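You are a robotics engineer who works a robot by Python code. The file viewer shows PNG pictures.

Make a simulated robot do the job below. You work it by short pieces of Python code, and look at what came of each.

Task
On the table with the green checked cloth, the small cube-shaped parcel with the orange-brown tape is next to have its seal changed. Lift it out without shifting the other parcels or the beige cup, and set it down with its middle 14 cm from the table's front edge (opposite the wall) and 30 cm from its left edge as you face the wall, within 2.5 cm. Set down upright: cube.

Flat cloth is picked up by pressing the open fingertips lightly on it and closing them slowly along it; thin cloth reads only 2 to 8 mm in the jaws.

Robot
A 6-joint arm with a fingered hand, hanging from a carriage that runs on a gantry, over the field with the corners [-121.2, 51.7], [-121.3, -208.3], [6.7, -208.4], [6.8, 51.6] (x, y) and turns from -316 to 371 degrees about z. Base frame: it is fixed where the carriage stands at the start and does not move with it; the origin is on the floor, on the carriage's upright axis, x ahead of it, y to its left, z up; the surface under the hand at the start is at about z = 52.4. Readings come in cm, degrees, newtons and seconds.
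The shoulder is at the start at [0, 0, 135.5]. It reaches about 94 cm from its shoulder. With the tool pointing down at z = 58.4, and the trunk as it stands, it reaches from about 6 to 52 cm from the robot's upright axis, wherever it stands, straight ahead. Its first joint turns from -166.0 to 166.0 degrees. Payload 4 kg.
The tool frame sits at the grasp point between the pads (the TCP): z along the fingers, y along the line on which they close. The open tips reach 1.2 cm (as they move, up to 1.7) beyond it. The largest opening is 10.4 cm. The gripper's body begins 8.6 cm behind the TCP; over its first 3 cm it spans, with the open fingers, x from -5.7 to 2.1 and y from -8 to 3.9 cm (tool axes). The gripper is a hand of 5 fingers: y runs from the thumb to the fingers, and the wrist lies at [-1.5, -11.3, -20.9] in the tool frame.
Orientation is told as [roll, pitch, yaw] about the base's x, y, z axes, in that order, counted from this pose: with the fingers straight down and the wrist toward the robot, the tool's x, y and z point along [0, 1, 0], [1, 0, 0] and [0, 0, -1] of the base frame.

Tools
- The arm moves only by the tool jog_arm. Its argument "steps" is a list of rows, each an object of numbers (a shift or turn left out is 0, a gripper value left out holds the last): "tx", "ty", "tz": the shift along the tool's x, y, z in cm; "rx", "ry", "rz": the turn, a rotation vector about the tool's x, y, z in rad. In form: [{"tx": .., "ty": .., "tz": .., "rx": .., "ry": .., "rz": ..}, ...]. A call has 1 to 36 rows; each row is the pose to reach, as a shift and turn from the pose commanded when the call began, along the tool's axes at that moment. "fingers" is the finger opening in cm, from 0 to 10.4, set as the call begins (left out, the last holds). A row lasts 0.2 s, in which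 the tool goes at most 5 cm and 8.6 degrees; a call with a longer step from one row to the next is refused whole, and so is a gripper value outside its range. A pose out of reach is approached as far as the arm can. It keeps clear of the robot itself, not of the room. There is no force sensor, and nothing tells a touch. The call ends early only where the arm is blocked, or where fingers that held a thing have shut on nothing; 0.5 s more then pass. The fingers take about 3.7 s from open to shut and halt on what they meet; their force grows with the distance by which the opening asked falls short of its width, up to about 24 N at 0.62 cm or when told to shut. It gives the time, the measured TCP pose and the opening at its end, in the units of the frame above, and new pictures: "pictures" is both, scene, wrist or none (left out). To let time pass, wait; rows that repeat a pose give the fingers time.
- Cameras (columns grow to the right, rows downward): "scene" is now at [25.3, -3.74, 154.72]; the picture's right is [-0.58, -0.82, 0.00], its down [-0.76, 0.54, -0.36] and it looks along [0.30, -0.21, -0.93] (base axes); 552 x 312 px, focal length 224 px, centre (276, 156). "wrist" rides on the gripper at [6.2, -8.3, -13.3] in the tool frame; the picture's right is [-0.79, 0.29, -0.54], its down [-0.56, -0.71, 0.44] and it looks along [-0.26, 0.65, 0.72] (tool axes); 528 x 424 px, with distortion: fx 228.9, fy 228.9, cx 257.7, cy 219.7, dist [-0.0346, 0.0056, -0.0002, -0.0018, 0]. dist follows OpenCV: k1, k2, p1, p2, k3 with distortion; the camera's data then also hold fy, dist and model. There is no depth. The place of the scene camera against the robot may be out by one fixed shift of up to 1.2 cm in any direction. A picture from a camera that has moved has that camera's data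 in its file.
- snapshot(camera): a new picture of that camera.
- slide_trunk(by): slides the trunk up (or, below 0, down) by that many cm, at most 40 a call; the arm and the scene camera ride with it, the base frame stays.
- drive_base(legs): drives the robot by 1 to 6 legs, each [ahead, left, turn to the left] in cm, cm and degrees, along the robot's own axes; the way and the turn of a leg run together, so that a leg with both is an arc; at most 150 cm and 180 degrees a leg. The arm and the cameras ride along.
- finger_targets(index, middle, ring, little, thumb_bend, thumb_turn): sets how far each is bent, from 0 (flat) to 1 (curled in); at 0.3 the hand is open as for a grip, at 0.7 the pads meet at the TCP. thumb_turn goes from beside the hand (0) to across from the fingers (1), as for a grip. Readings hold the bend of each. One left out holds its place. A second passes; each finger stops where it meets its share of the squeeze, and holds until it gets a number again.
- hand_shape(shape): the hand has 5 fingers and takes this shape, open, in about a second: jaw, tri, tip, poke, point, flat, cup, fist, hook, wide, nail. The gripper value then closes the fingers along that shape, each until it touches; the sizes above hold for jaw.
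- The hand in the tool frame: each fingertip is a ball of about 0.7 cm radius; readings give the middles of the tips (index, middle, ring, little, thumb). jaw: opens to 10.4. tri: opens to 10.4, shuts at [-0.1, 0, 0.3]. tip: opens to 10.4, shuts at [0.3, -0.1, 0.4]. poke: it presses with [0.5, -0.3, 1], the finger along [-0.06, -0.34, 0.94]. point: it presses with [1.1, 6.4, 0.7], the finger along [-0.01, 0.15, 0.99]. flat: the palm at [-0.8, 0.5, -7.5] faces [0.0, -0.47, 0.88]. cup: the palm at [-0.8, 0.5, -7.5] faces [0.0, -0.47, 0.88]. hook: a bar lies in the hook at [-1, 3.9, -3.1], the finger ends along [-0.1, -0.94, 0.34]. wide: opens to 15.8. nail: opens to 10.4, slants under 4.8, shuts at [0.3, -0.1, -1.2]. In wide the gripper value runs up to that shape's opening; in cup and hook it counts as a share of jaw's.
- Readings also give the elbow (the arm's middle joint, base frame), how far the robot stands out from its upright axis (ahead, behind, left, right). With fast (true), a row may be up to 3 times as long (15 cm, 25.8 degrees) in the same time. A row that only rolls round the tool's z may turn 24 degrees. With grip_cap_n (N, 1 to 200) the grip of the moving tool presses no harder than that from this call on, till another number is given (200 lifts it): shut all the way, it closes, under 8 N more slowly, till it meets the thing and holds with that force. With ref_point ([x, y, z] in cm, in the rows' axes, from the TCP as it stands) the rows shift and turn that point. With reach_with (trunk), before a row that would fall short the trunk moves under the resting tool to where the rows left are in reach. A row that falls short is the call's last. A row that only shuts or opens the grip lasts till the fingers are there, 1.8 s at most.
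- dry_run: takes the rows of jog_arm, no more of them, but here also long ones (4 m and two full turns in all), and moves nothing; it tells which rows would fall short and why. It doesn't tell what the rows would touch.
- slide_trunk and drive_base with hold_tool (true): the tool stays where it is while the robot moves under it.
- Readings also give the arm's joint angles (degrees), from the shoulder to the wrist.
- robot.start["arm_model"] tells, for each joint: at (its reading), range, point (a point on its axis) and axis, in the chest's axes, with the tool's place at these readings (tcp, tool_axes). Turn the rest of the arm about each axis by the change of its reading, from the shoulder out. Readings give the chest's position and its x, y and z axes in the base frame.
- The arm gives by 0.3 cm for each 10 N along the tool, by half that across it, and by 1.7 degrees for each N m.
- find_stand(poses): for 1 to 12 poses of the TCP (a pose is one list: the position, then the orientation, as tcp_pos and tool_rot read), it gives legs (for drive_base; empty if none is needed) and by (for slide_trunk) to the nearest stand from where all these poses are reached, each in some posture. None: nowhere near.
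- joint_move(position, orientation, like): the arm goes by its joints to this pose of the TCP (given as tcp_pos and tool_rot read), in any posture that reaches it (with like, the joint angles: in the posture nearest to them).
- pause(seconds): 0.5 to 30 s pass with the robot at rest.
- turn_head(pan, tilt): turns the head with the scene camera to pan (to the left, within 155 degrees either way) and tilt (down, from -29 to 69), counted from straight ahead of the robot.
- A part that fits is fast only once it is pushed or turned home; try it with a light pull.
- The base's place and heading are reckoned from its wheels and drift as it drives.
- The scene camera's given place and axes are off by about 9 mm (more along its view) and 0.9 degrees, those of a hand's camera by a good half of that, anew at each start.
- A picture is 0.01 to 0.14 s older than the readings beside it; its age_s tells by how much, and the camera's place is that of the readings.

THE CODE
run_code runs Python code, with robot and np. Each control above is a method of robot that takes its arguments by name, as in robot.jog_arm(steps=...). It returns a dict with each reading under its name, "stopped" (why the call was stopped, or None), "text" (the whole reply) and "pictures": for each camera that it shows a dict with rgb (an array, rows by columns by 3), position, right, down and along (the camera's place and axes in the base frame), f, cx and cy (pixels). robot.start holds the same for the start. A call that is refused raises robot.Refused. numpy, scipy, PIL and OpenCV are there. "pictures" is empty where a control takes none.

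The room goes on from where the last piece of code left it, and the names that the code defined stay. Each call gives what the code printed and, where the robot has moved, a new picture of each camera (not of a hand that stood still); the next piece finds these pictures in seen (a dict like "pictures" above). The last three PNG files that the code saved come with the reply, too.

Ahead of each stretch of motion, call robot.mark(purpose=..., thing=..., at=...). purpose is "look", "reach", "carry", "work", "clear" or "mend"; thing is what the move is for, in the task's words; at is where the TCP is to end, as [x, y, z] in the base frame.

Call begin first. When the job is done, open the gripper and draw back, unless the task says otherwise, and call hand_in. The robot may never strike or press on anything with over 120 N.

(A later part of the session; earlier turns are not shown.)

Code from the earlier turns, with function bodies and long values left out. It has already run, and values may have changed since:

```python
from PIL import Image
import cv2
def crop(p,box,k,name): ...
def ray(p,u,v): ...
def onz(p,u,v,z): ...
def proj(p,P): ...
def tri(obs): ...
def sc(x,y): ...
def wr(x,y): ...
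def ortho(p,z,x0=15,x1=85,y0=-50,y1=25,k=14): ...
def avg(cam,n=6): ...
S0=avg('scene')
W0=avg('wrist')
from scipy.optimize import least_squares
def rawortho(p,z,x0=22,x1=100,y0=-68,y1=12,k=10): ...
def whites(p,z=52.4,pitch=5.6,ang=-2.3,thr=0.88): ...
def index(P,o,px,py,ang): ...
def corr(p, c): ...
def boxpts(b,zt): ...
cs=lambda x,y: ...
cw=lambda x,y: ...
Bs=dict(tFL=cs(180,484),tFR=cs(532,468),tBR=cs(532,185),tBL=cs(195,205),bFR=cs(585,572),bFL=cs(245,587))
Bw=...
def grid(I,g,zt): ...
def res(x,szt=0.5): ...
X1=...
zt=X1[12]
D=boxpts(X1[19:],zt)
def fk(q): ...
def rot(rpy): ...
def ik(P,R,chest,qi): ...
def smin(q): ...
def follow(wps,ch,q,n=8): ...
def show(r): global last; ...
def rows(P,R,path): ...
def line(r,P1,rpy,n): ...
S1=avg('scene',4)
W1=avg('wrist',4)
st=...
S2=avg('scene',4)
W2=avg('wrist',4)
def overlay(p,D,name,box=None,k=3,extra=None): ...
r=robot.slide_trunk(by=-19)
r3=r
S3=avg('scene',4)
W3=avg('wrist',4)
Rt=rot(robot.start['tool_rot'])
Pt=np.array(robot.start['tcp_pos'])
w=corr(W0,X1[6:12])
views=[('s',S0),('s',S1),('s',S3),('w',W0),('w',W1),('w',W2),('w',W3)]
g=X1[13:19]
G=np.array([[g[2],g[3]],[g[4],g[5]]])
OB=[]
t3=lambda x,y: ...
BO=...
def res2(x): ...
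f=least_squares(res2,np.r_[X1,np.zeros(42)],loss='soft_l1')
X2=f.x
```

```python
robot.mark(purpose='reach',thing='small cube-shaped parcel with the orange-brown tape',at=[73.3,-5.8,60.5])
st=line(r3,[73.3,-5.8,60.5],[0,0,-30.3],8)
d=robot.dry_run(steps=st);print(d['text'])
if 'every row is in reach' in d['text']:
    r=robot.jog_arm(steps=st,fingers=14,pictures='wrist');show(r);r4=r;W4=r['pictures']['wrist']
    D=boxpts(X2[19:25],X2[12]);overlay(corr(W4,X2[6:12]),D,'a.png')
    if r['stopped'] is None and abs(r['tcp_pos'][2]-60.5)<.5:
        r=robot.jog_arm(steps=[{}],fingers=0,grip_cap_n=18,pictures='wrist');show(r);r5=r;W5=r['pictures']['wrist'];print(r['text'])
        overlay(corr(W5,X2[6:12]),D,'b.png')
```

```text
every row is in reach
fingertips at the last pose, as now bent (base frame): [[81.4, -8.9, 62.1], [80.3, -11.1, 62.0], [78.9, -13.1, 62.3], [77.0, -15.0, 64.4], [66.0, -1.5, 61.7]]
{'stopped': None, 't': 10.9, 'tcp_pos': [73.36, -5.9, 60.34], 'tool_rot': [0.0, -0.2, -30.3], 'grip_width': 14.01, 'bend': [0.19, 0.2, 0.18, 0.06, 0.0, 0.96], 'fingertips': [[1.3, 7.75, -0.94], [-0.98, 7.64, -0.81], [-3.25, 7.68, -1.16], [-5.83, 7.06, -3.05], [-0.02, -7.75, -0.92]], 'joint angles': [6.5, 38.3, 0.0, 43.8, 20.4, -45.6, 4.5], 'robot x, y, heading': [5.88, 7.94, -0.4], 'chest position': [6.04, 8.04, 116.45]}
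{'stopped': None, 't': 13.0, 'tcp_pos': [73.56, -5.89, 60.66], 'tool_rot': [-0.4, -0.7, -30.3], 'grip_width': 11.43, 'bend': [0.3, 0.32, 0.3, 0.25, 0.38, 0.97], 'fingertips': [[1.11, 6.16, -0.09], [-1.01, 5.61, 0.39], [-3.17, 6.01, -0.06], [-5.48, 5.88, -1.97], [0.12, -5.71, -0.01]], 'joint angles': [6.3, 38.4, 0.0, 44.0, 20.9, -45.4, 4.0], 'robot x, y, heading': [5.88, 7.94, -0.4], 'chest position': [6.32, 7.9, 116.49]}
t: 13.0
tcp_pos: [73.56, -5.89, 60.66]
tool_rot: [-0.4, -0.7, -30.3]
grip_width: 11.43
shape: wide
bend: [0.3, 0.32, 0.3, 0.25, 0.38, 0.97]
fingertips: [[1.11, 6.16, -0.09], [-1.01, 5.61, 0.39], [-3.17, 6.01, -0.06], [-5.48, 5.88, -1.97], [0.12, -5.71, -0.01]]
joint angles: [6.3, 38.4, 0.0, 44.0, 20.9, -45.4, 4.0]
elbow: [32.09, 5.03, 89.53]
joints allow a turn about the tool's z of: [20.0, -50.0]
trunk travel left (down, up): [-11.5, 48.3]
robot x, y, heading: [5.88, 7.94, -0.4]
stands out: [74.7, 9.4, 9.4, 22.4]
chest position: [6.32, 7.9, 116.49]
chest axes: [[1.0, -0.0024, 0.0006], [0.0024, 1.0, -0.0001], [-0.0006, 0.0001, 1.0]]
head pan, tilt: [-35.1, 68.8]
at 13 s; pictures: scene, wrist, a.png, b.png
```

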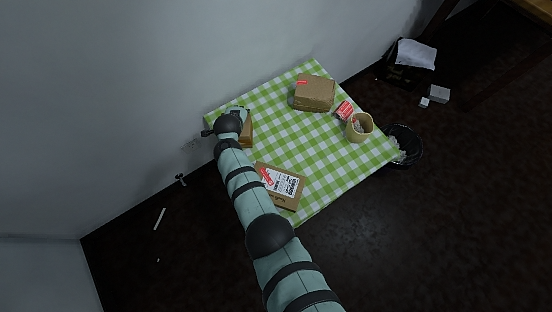

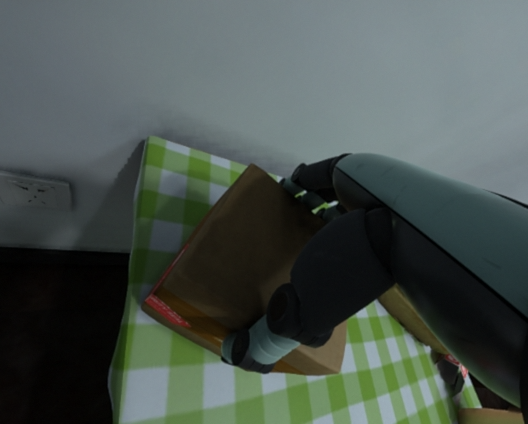

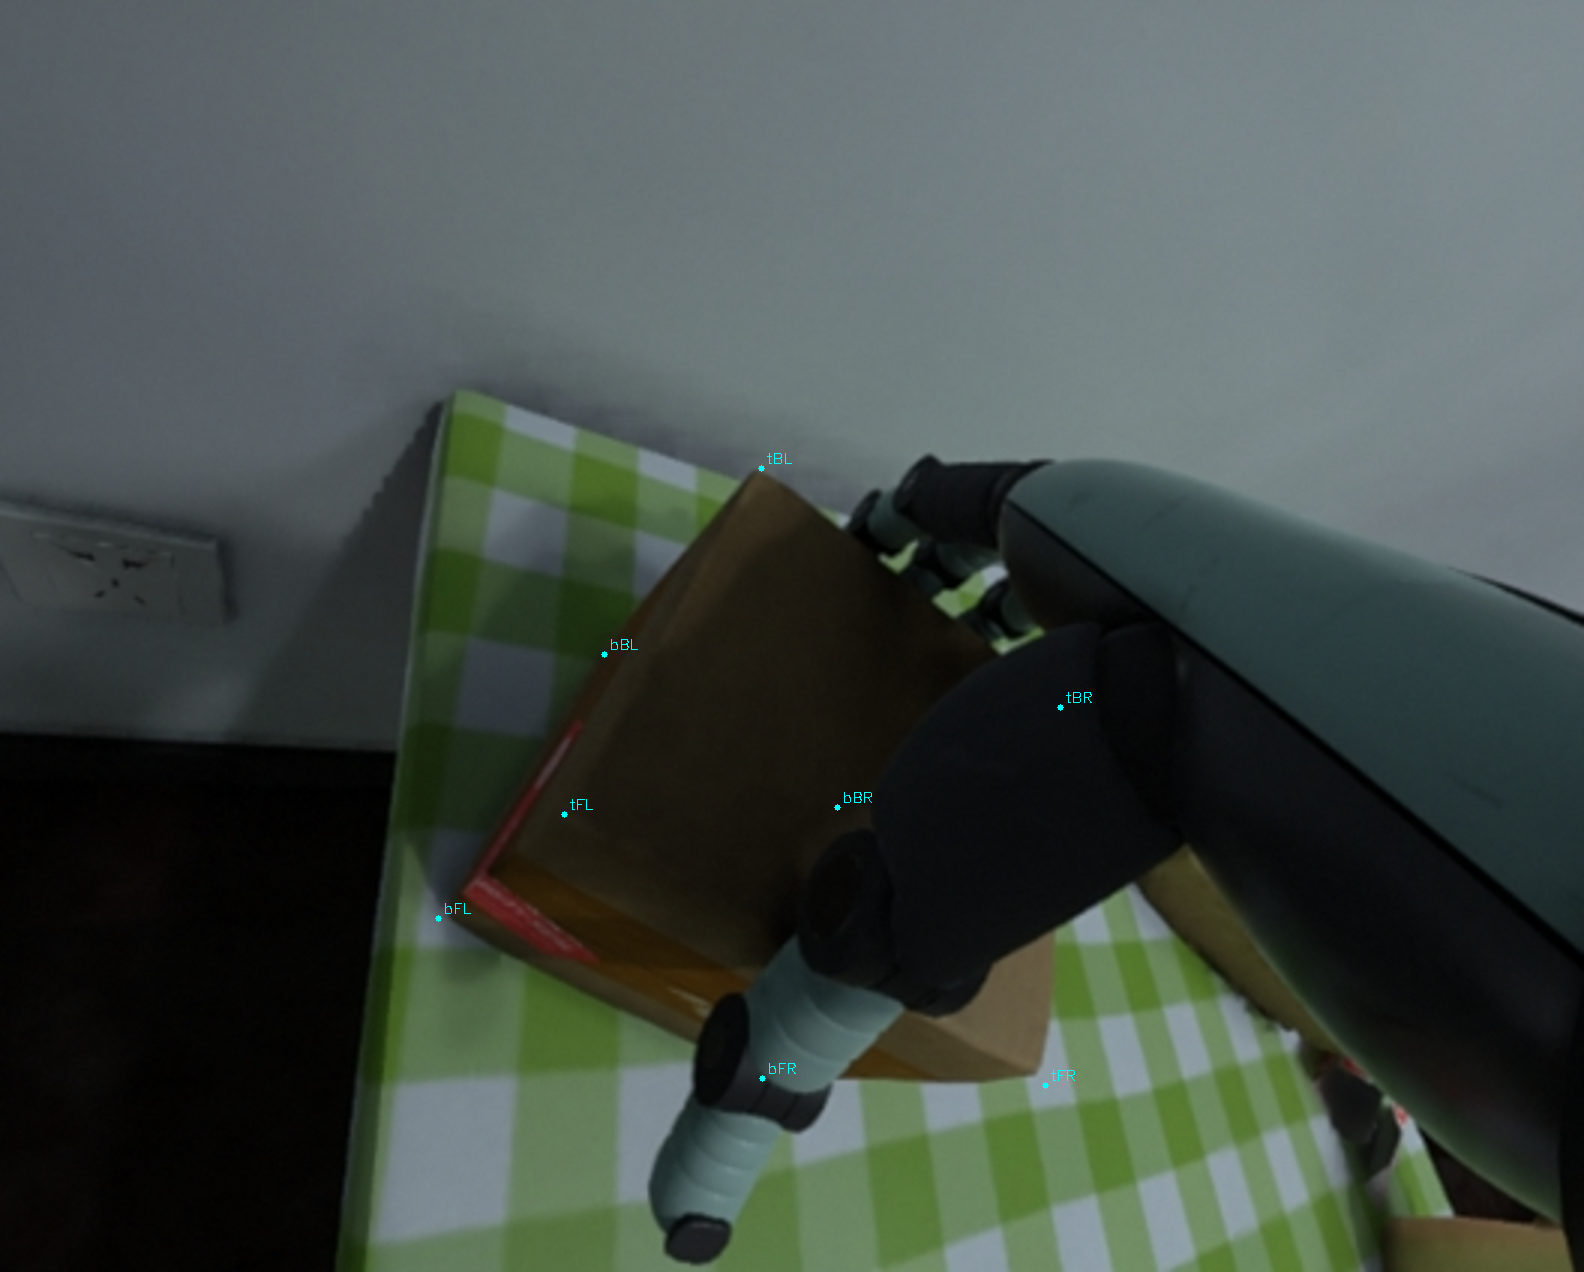

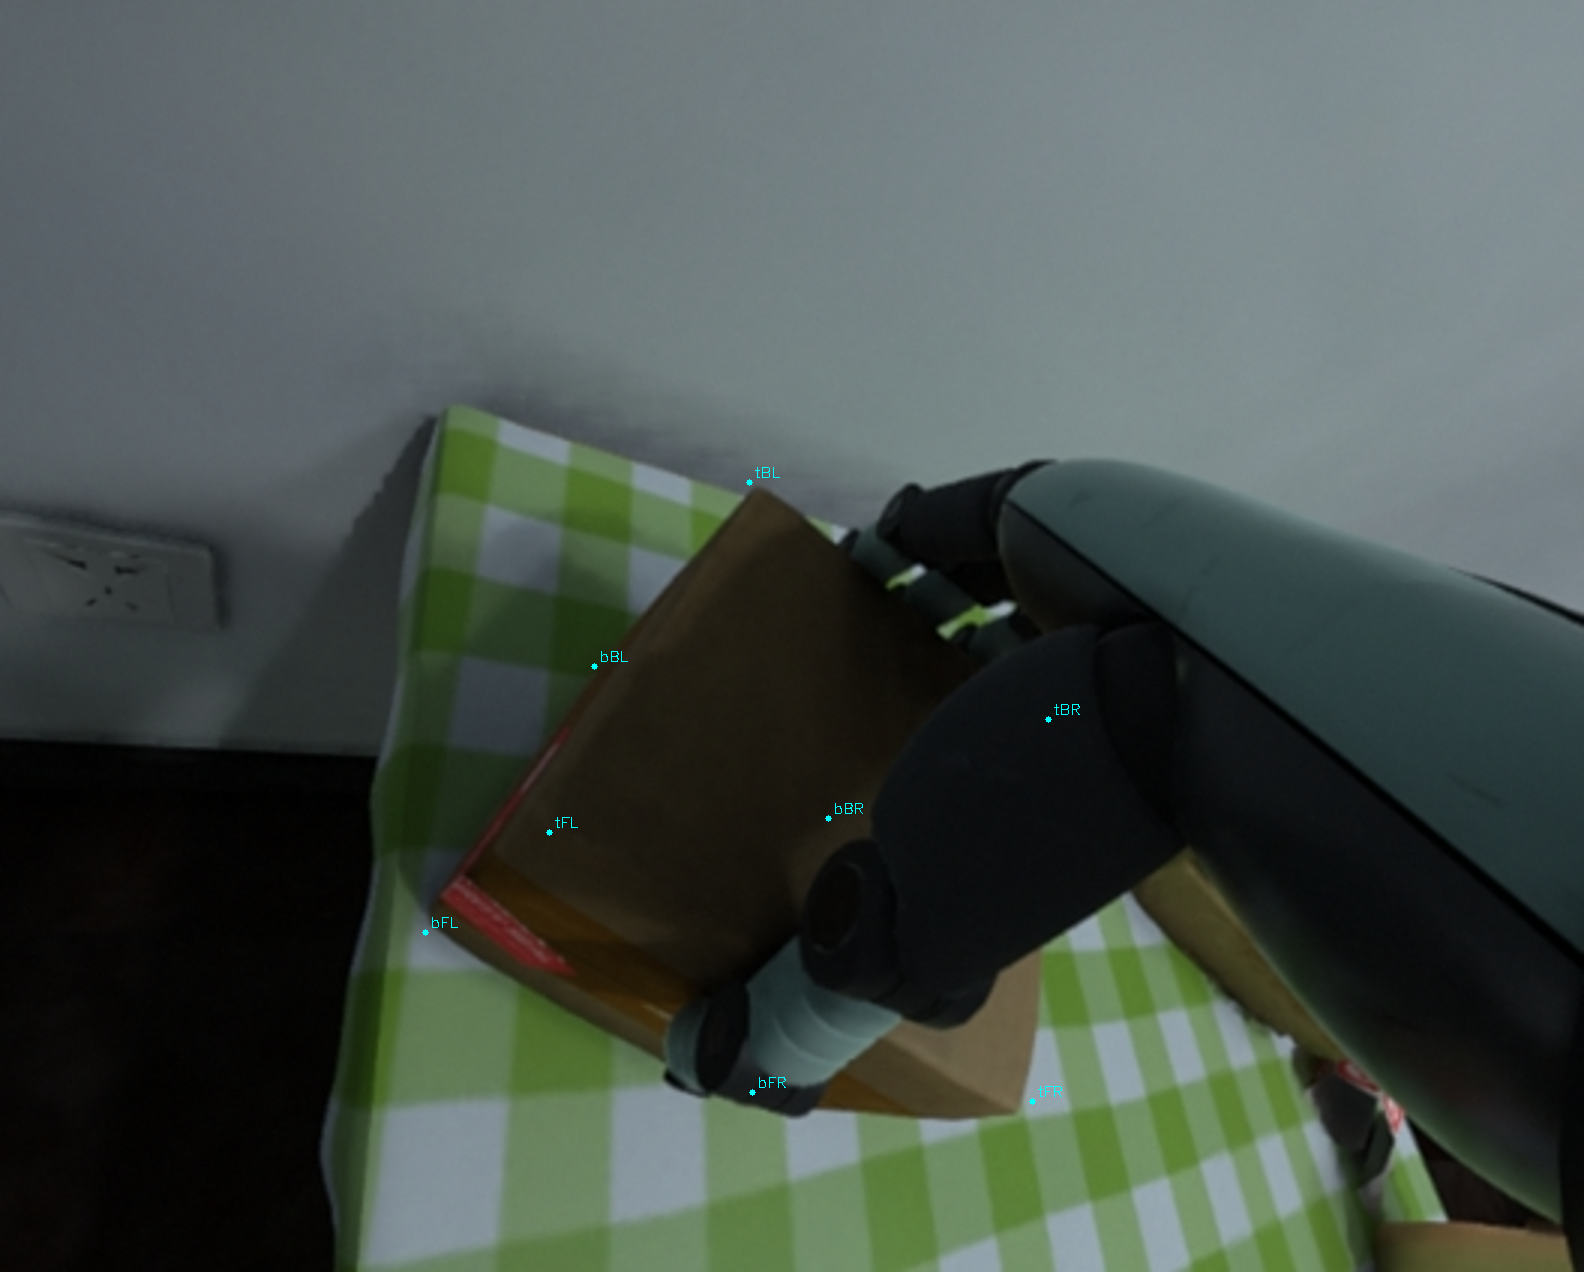

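```python
r=robot.snapshot(camera='wrist');print(r['text']);W6=avg('wrist',4);r6=r
def bright(p,g=.6):
    q=dict(p);q['rgb']=(255*(p['rgb']/255.)**g).astype(np.uint8);return q
overlay(bright(corr(W6,X2[6:12])),D,'a.png',box=(110,130,390,424),k=4)
overlay(bright(corr(W4,X2[6:12])),D,'b.png',box=(110,130,390,424),k=4)
S6=avg('scene',4);overlay(corr(S6,X2[:6]),D,'c.png',box=(195,90,285,170),k=12)
```

```text
taken
at 19 s; pictures: a.png, b.png, c.png
```

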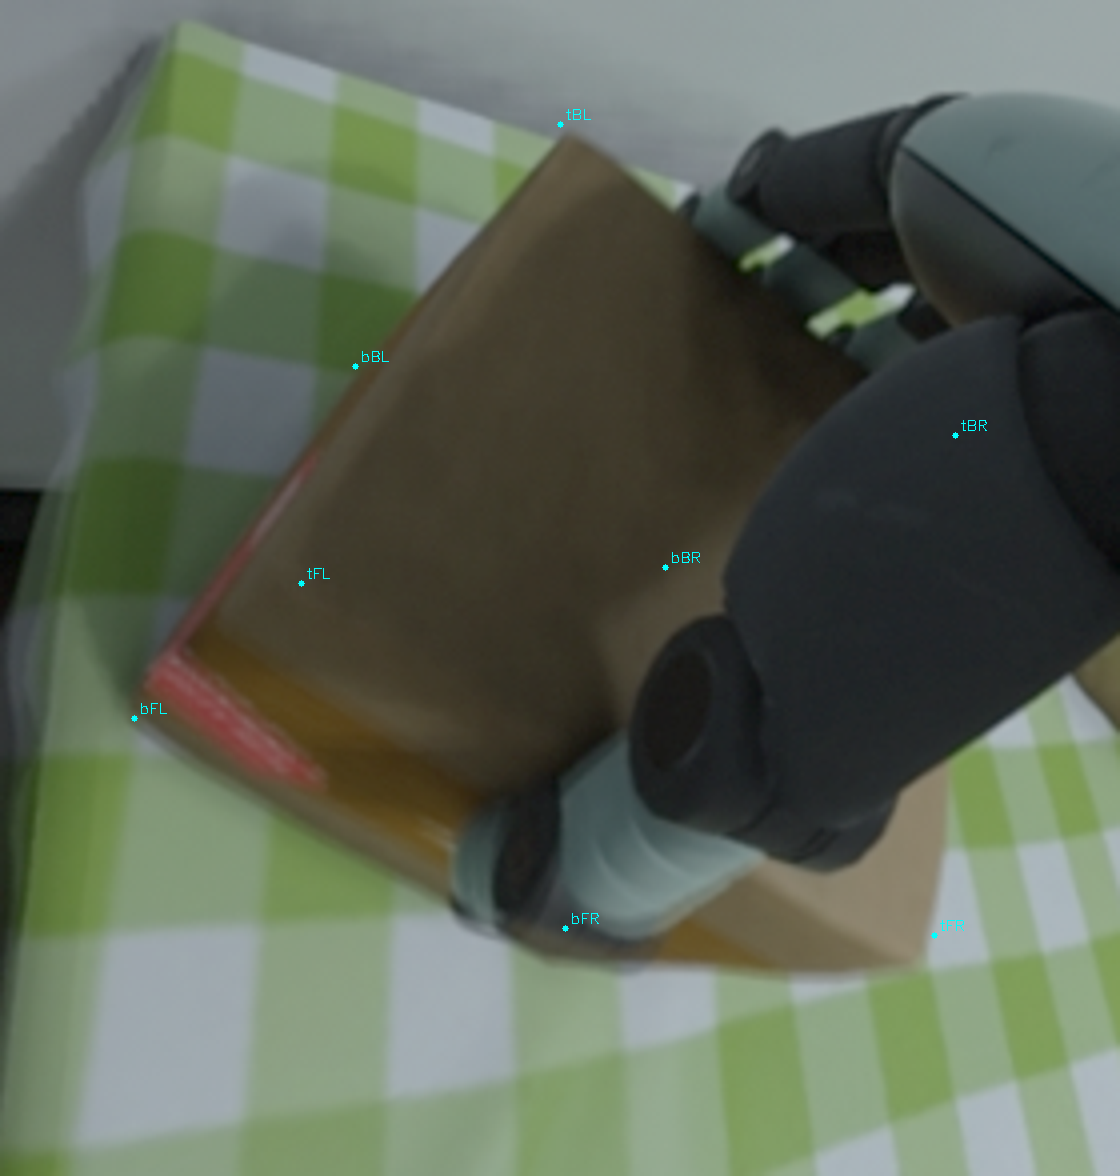

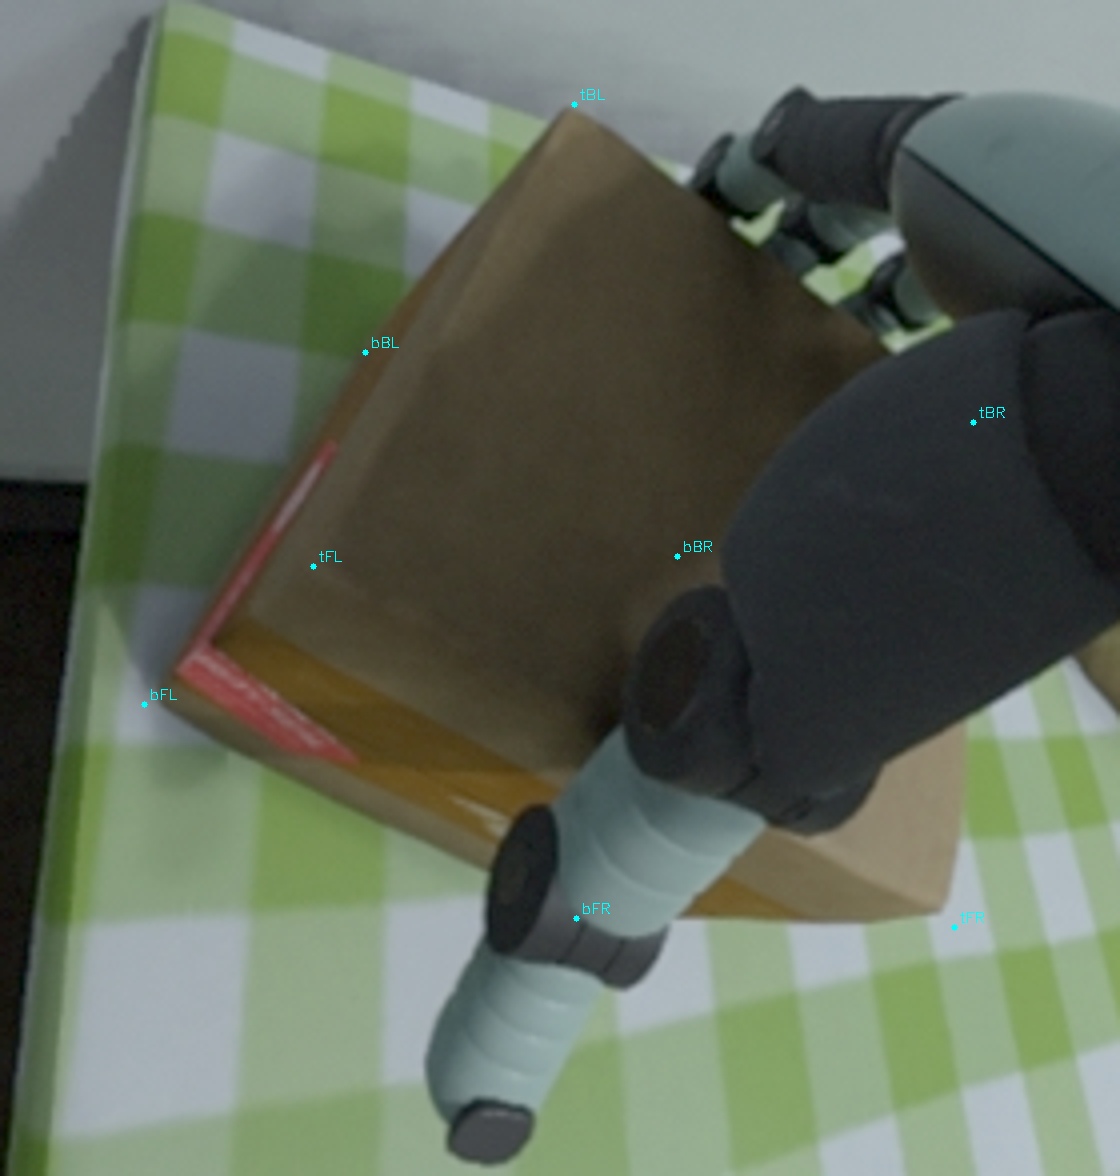

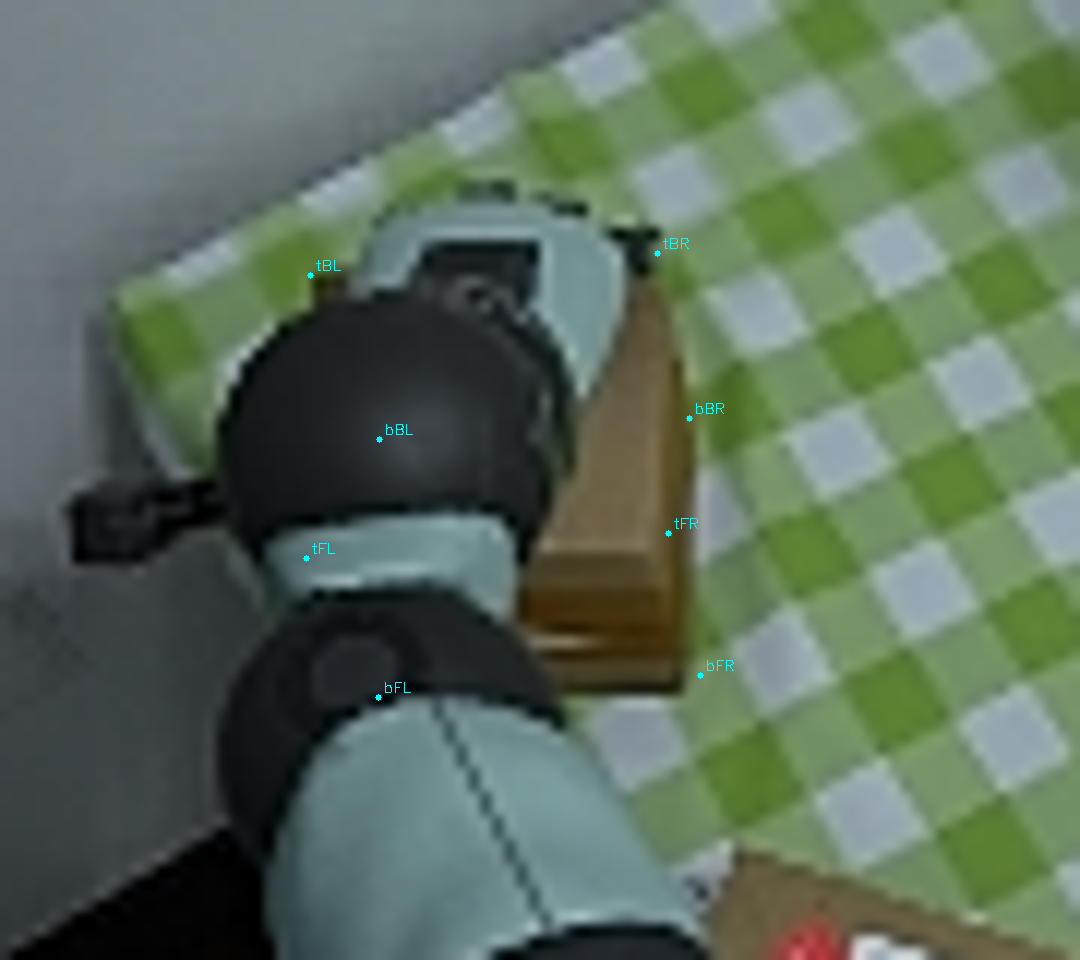

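```python
a=robot.snapshot(camera='wrist');print([k for k in a]);W7=a['pictures']['wrist'];W8=robot.snapshot(camera='wrist')['pictures']['wrist']
print(W5['position'],W6['position'],W7['position'],W8['position'])
overlay(bright(corr(W7,X2[6:12])),D,'a.png',box=(90,130,390,424),k=4)
overlay(bright(corr(W8,X2[6:12])),D,'b.png',box=(90,130,390,424),k=4)
```

```text
['stopped', 'text', 'taken', 'pictures']
[69.52  3.62 73.72] [69.43  3.77 73.85] [69.49  3.79 73.8 ] [69.49  3.78 73.8 ]
at 23 s; pictures: a.png, b.png
```

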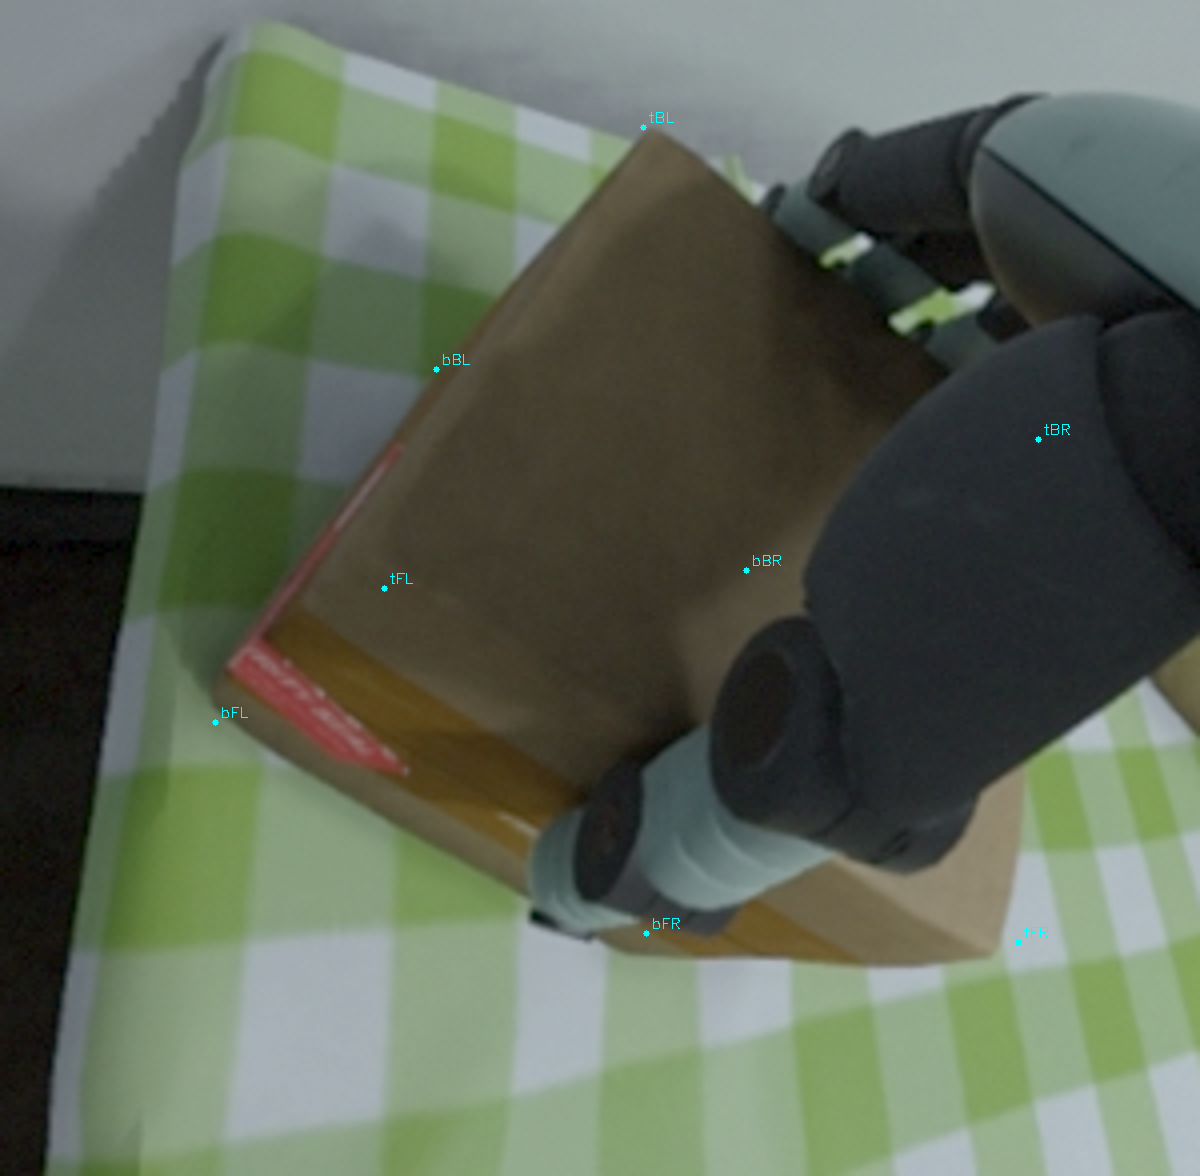

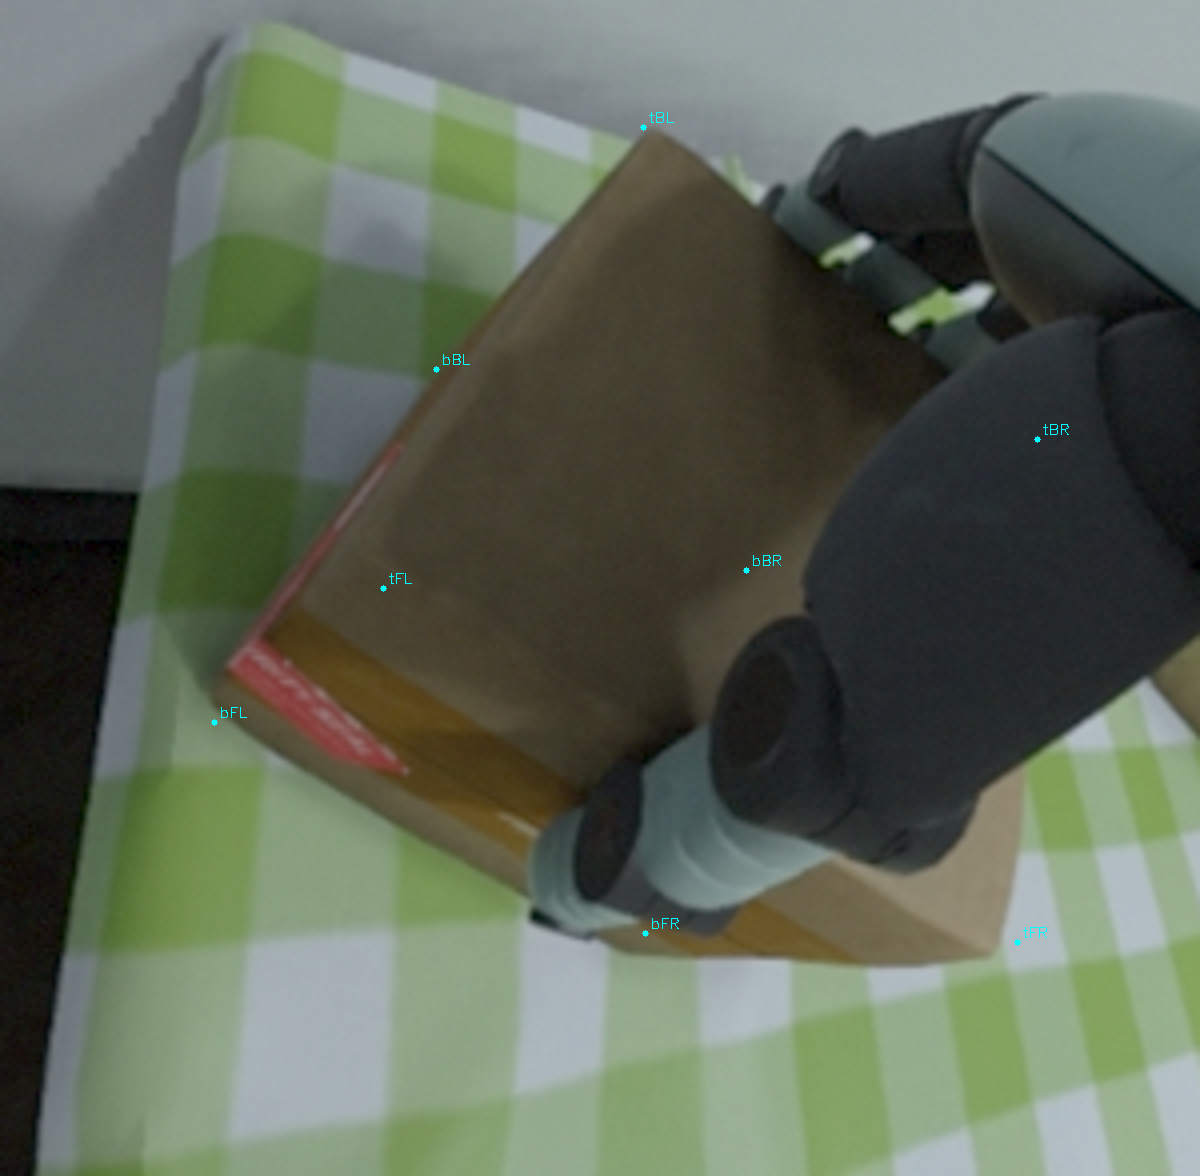

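```python
robot.mark(purpose='carry',thing='small cube-shaped parcel with the orange-brown tape',at=[46.3,-27.6,60.6])
T=np.linspace(0,1,9)[1:];T=T*T*(3-2*T)
r=robot.jog_arm(steps=[{'tz':float(-8*t)} for t in T],pictures='both');show(r);r9=r
W9=r['pictures']['wrist'];S9=r['pictures']['scene']
D9={k:v+np.array(r['tcp_pos'])-r5['tcp_pos'] for k,v in D.items()}
overlay(bright(corr(W9,X2[6:12])),D9,'a.png',box=(90,130,390,424),k=4)
overlay(corr(S9,X2[:6]),D9,'b.png',box=(195,85,285,165),k=12)
ortho(corr(S9,X2[:6]),X2[12],22,100,-68,12,13).save('c.png')
```

```text
{'stopped': None, 't': 25.7, 'tcp_pos': [73.12, -5.75, 68.39], 'tool_rot': [0.0, 0.0, -30.2], 'grip_width': 10.15, 'bend': [0.29, 0.31, 0.3, 0.24, 0.37, 0.97], 'fingertips': [[1.18, 6.4, -0.21], [-1.01, 5.83, 0.33], [-3.13, 5.94, 0.03], [-5.65, 5.93, -2.05], [0.1, -5.58, 0.26]], 'joint angles': [5.2, 37.0, 0.0, 60.9, 30.5, -59.8, -6.6], 'robot x, y, heading': [5.88, 7.94, -0.4], 'chest position': [6.09, 7.87, 116.49]}
at 26 s; pictures: scene, wrist, a.png, b.png, c.png
```

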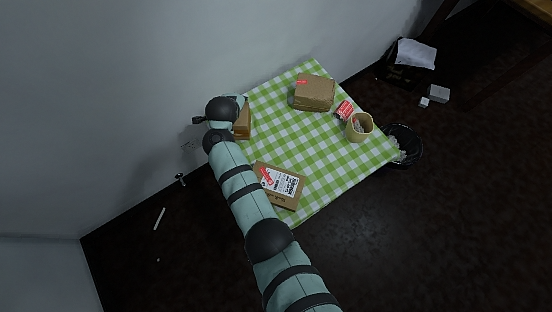

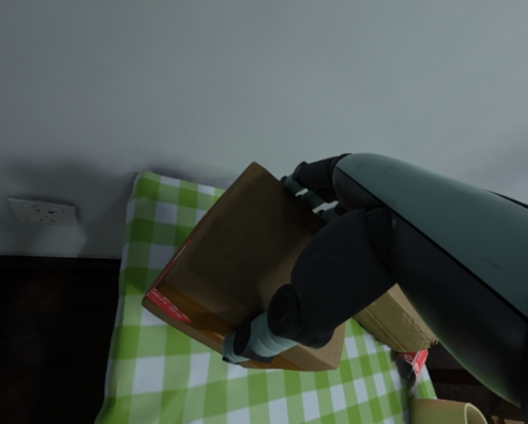

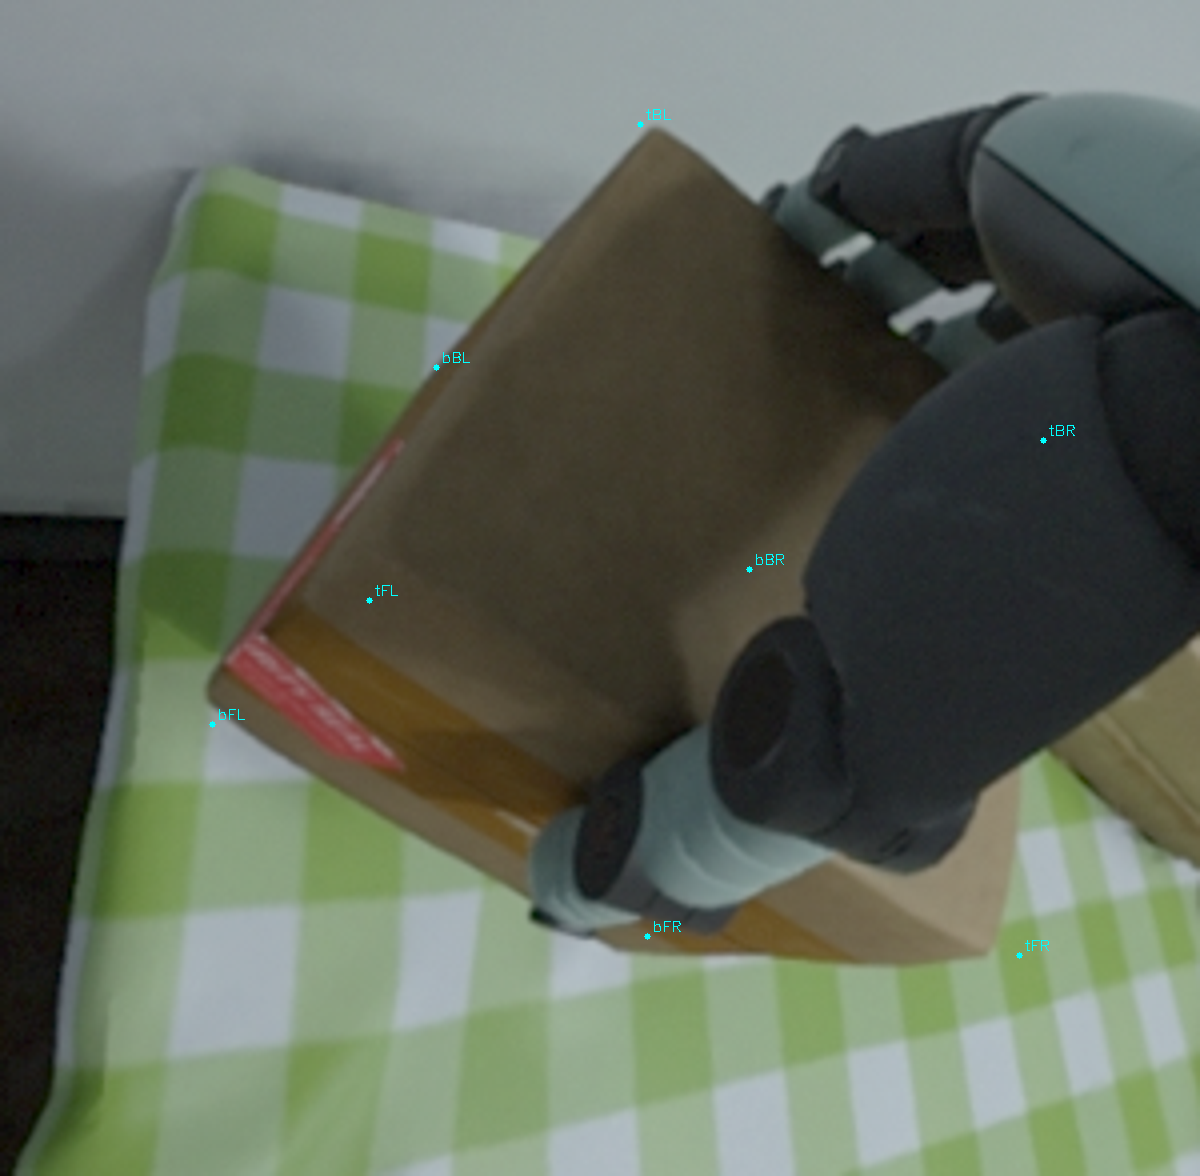

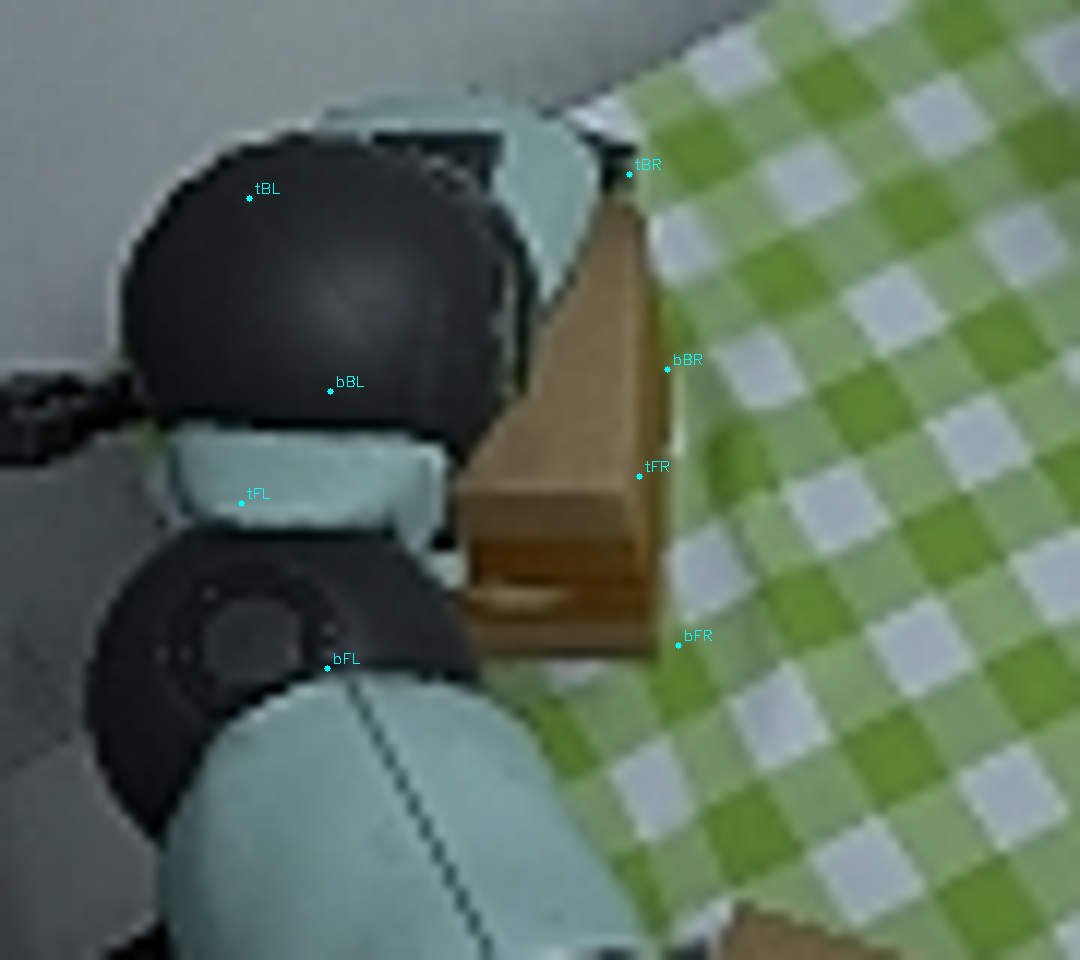

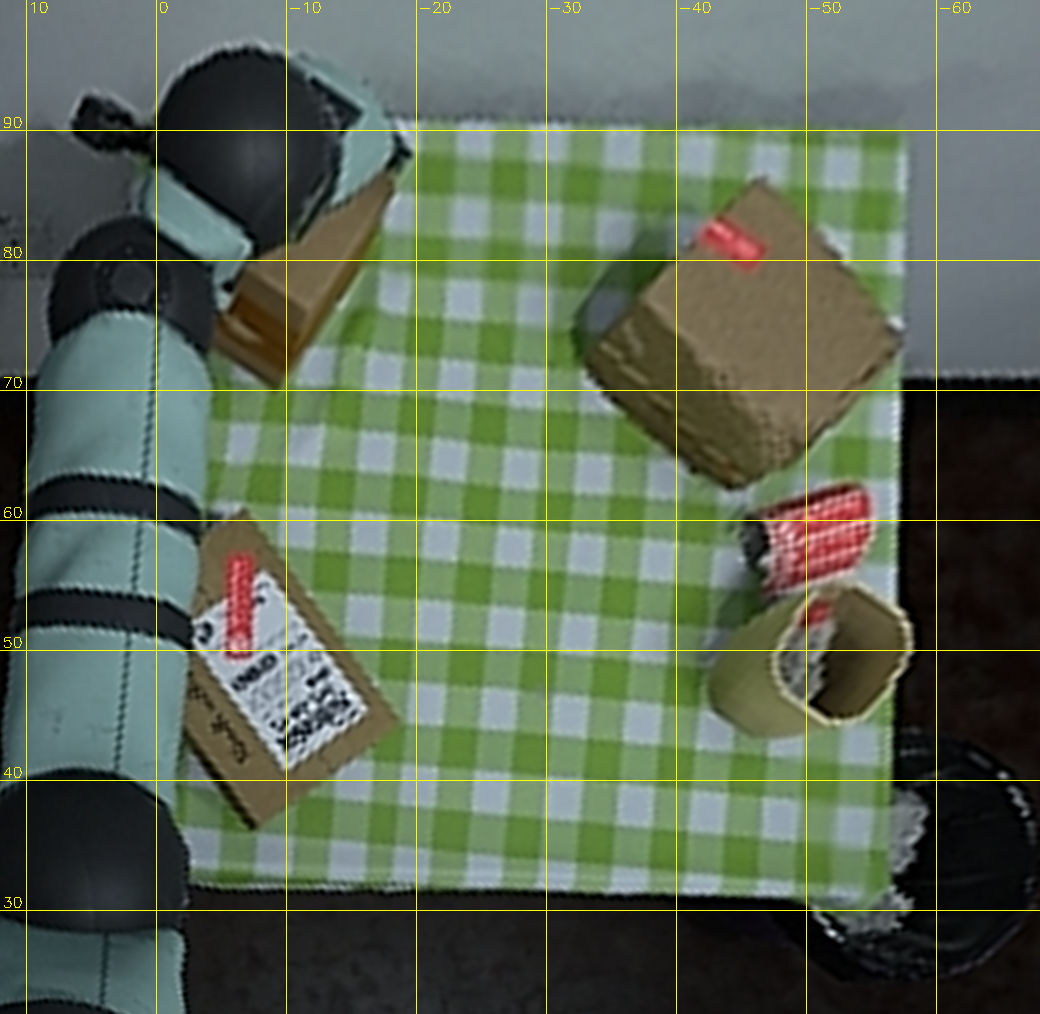

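```python
P=np.array(r9['tcp_pos']);R=rot(r9['tool_rot']);Gp=np.array([46.3,-27.6,62.6])
ss=lambda t:(lambda u:u*u*(3-2*u))(np.clip(t,0,1))
N=22;path=[]
for i in range(1,N+1):
    h=ss(i/19);v=ss((i-12)/10)
    path.append((np.r_[P[:2]+(Gp[:2]-P[:2])*h,P[2]+(Gp[2]-P[2])*v],R))
st=rows(P,R,path);d=robot.dry_run(steps=st);print(d['text'])
if 'every row is in reach' in d['text']:
    robot.mark(purpose='carry',thing='small cube-shaped parcel with the orange-brown tape',at=[46.3,-27.6,60.9])
    r=robot.jog_arm(steps=st,pictures='both');show(r);r10=r
    W10=r['pictures']['wrist'];S10=r['pictures']['scene']
    D10={k:v+np.array(r['tcp_pos'])-r5['tcp_pos'] for k,v in D.items()}
    overlay(bright(corr(W10,X2[6:12])),D10,'a.png')
    overlay(corr(S10,X2[:6]),D10,'b.png',box=(270,110,390,220),k=9)
    ortho(corr(S10,X2[:6]),X2[12],22,100,-68,12,13).save('c.png')
```

```text
every row is in reach
fingertips at the last pose, as now bent (base frame): [[52.5, -29.8, 62.8], [50.9, -31.3, 62.2], [49.9, -33.2, 62.6], [48.6, -35.3, 64.7], [41.6, -24.6, 62.4]]
{'stopped': None, 't': 30.7, 'tcp_pos': [46.4, -27.54, 62.57], 'tool_rot': [0.0, 0.0, -30.3], 'grip_width': 9.97, 'bend': [0.28, 0.3, 0.29, 0.24, 0.37, 0.98], 'fingertips': [[1.18, 6.51, -0.27], [-0.98, 5.85, 0.51], [-3.02, 6.04, 0.01], [-5.6, 6.02, -2.21], [-0.02, -5.48, 0.26]], 'joint angles': [51.3, 11.8, 0.0, 90.5, -29.6, -64.0, 10.0], 'robot x, y, heading': [5.88, 7.94, -0.4], 'chest position': [6.1, 7.88, 116.49]}
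at 31 s; pictures: scene, wrist, a.png, b.png, c.png
```

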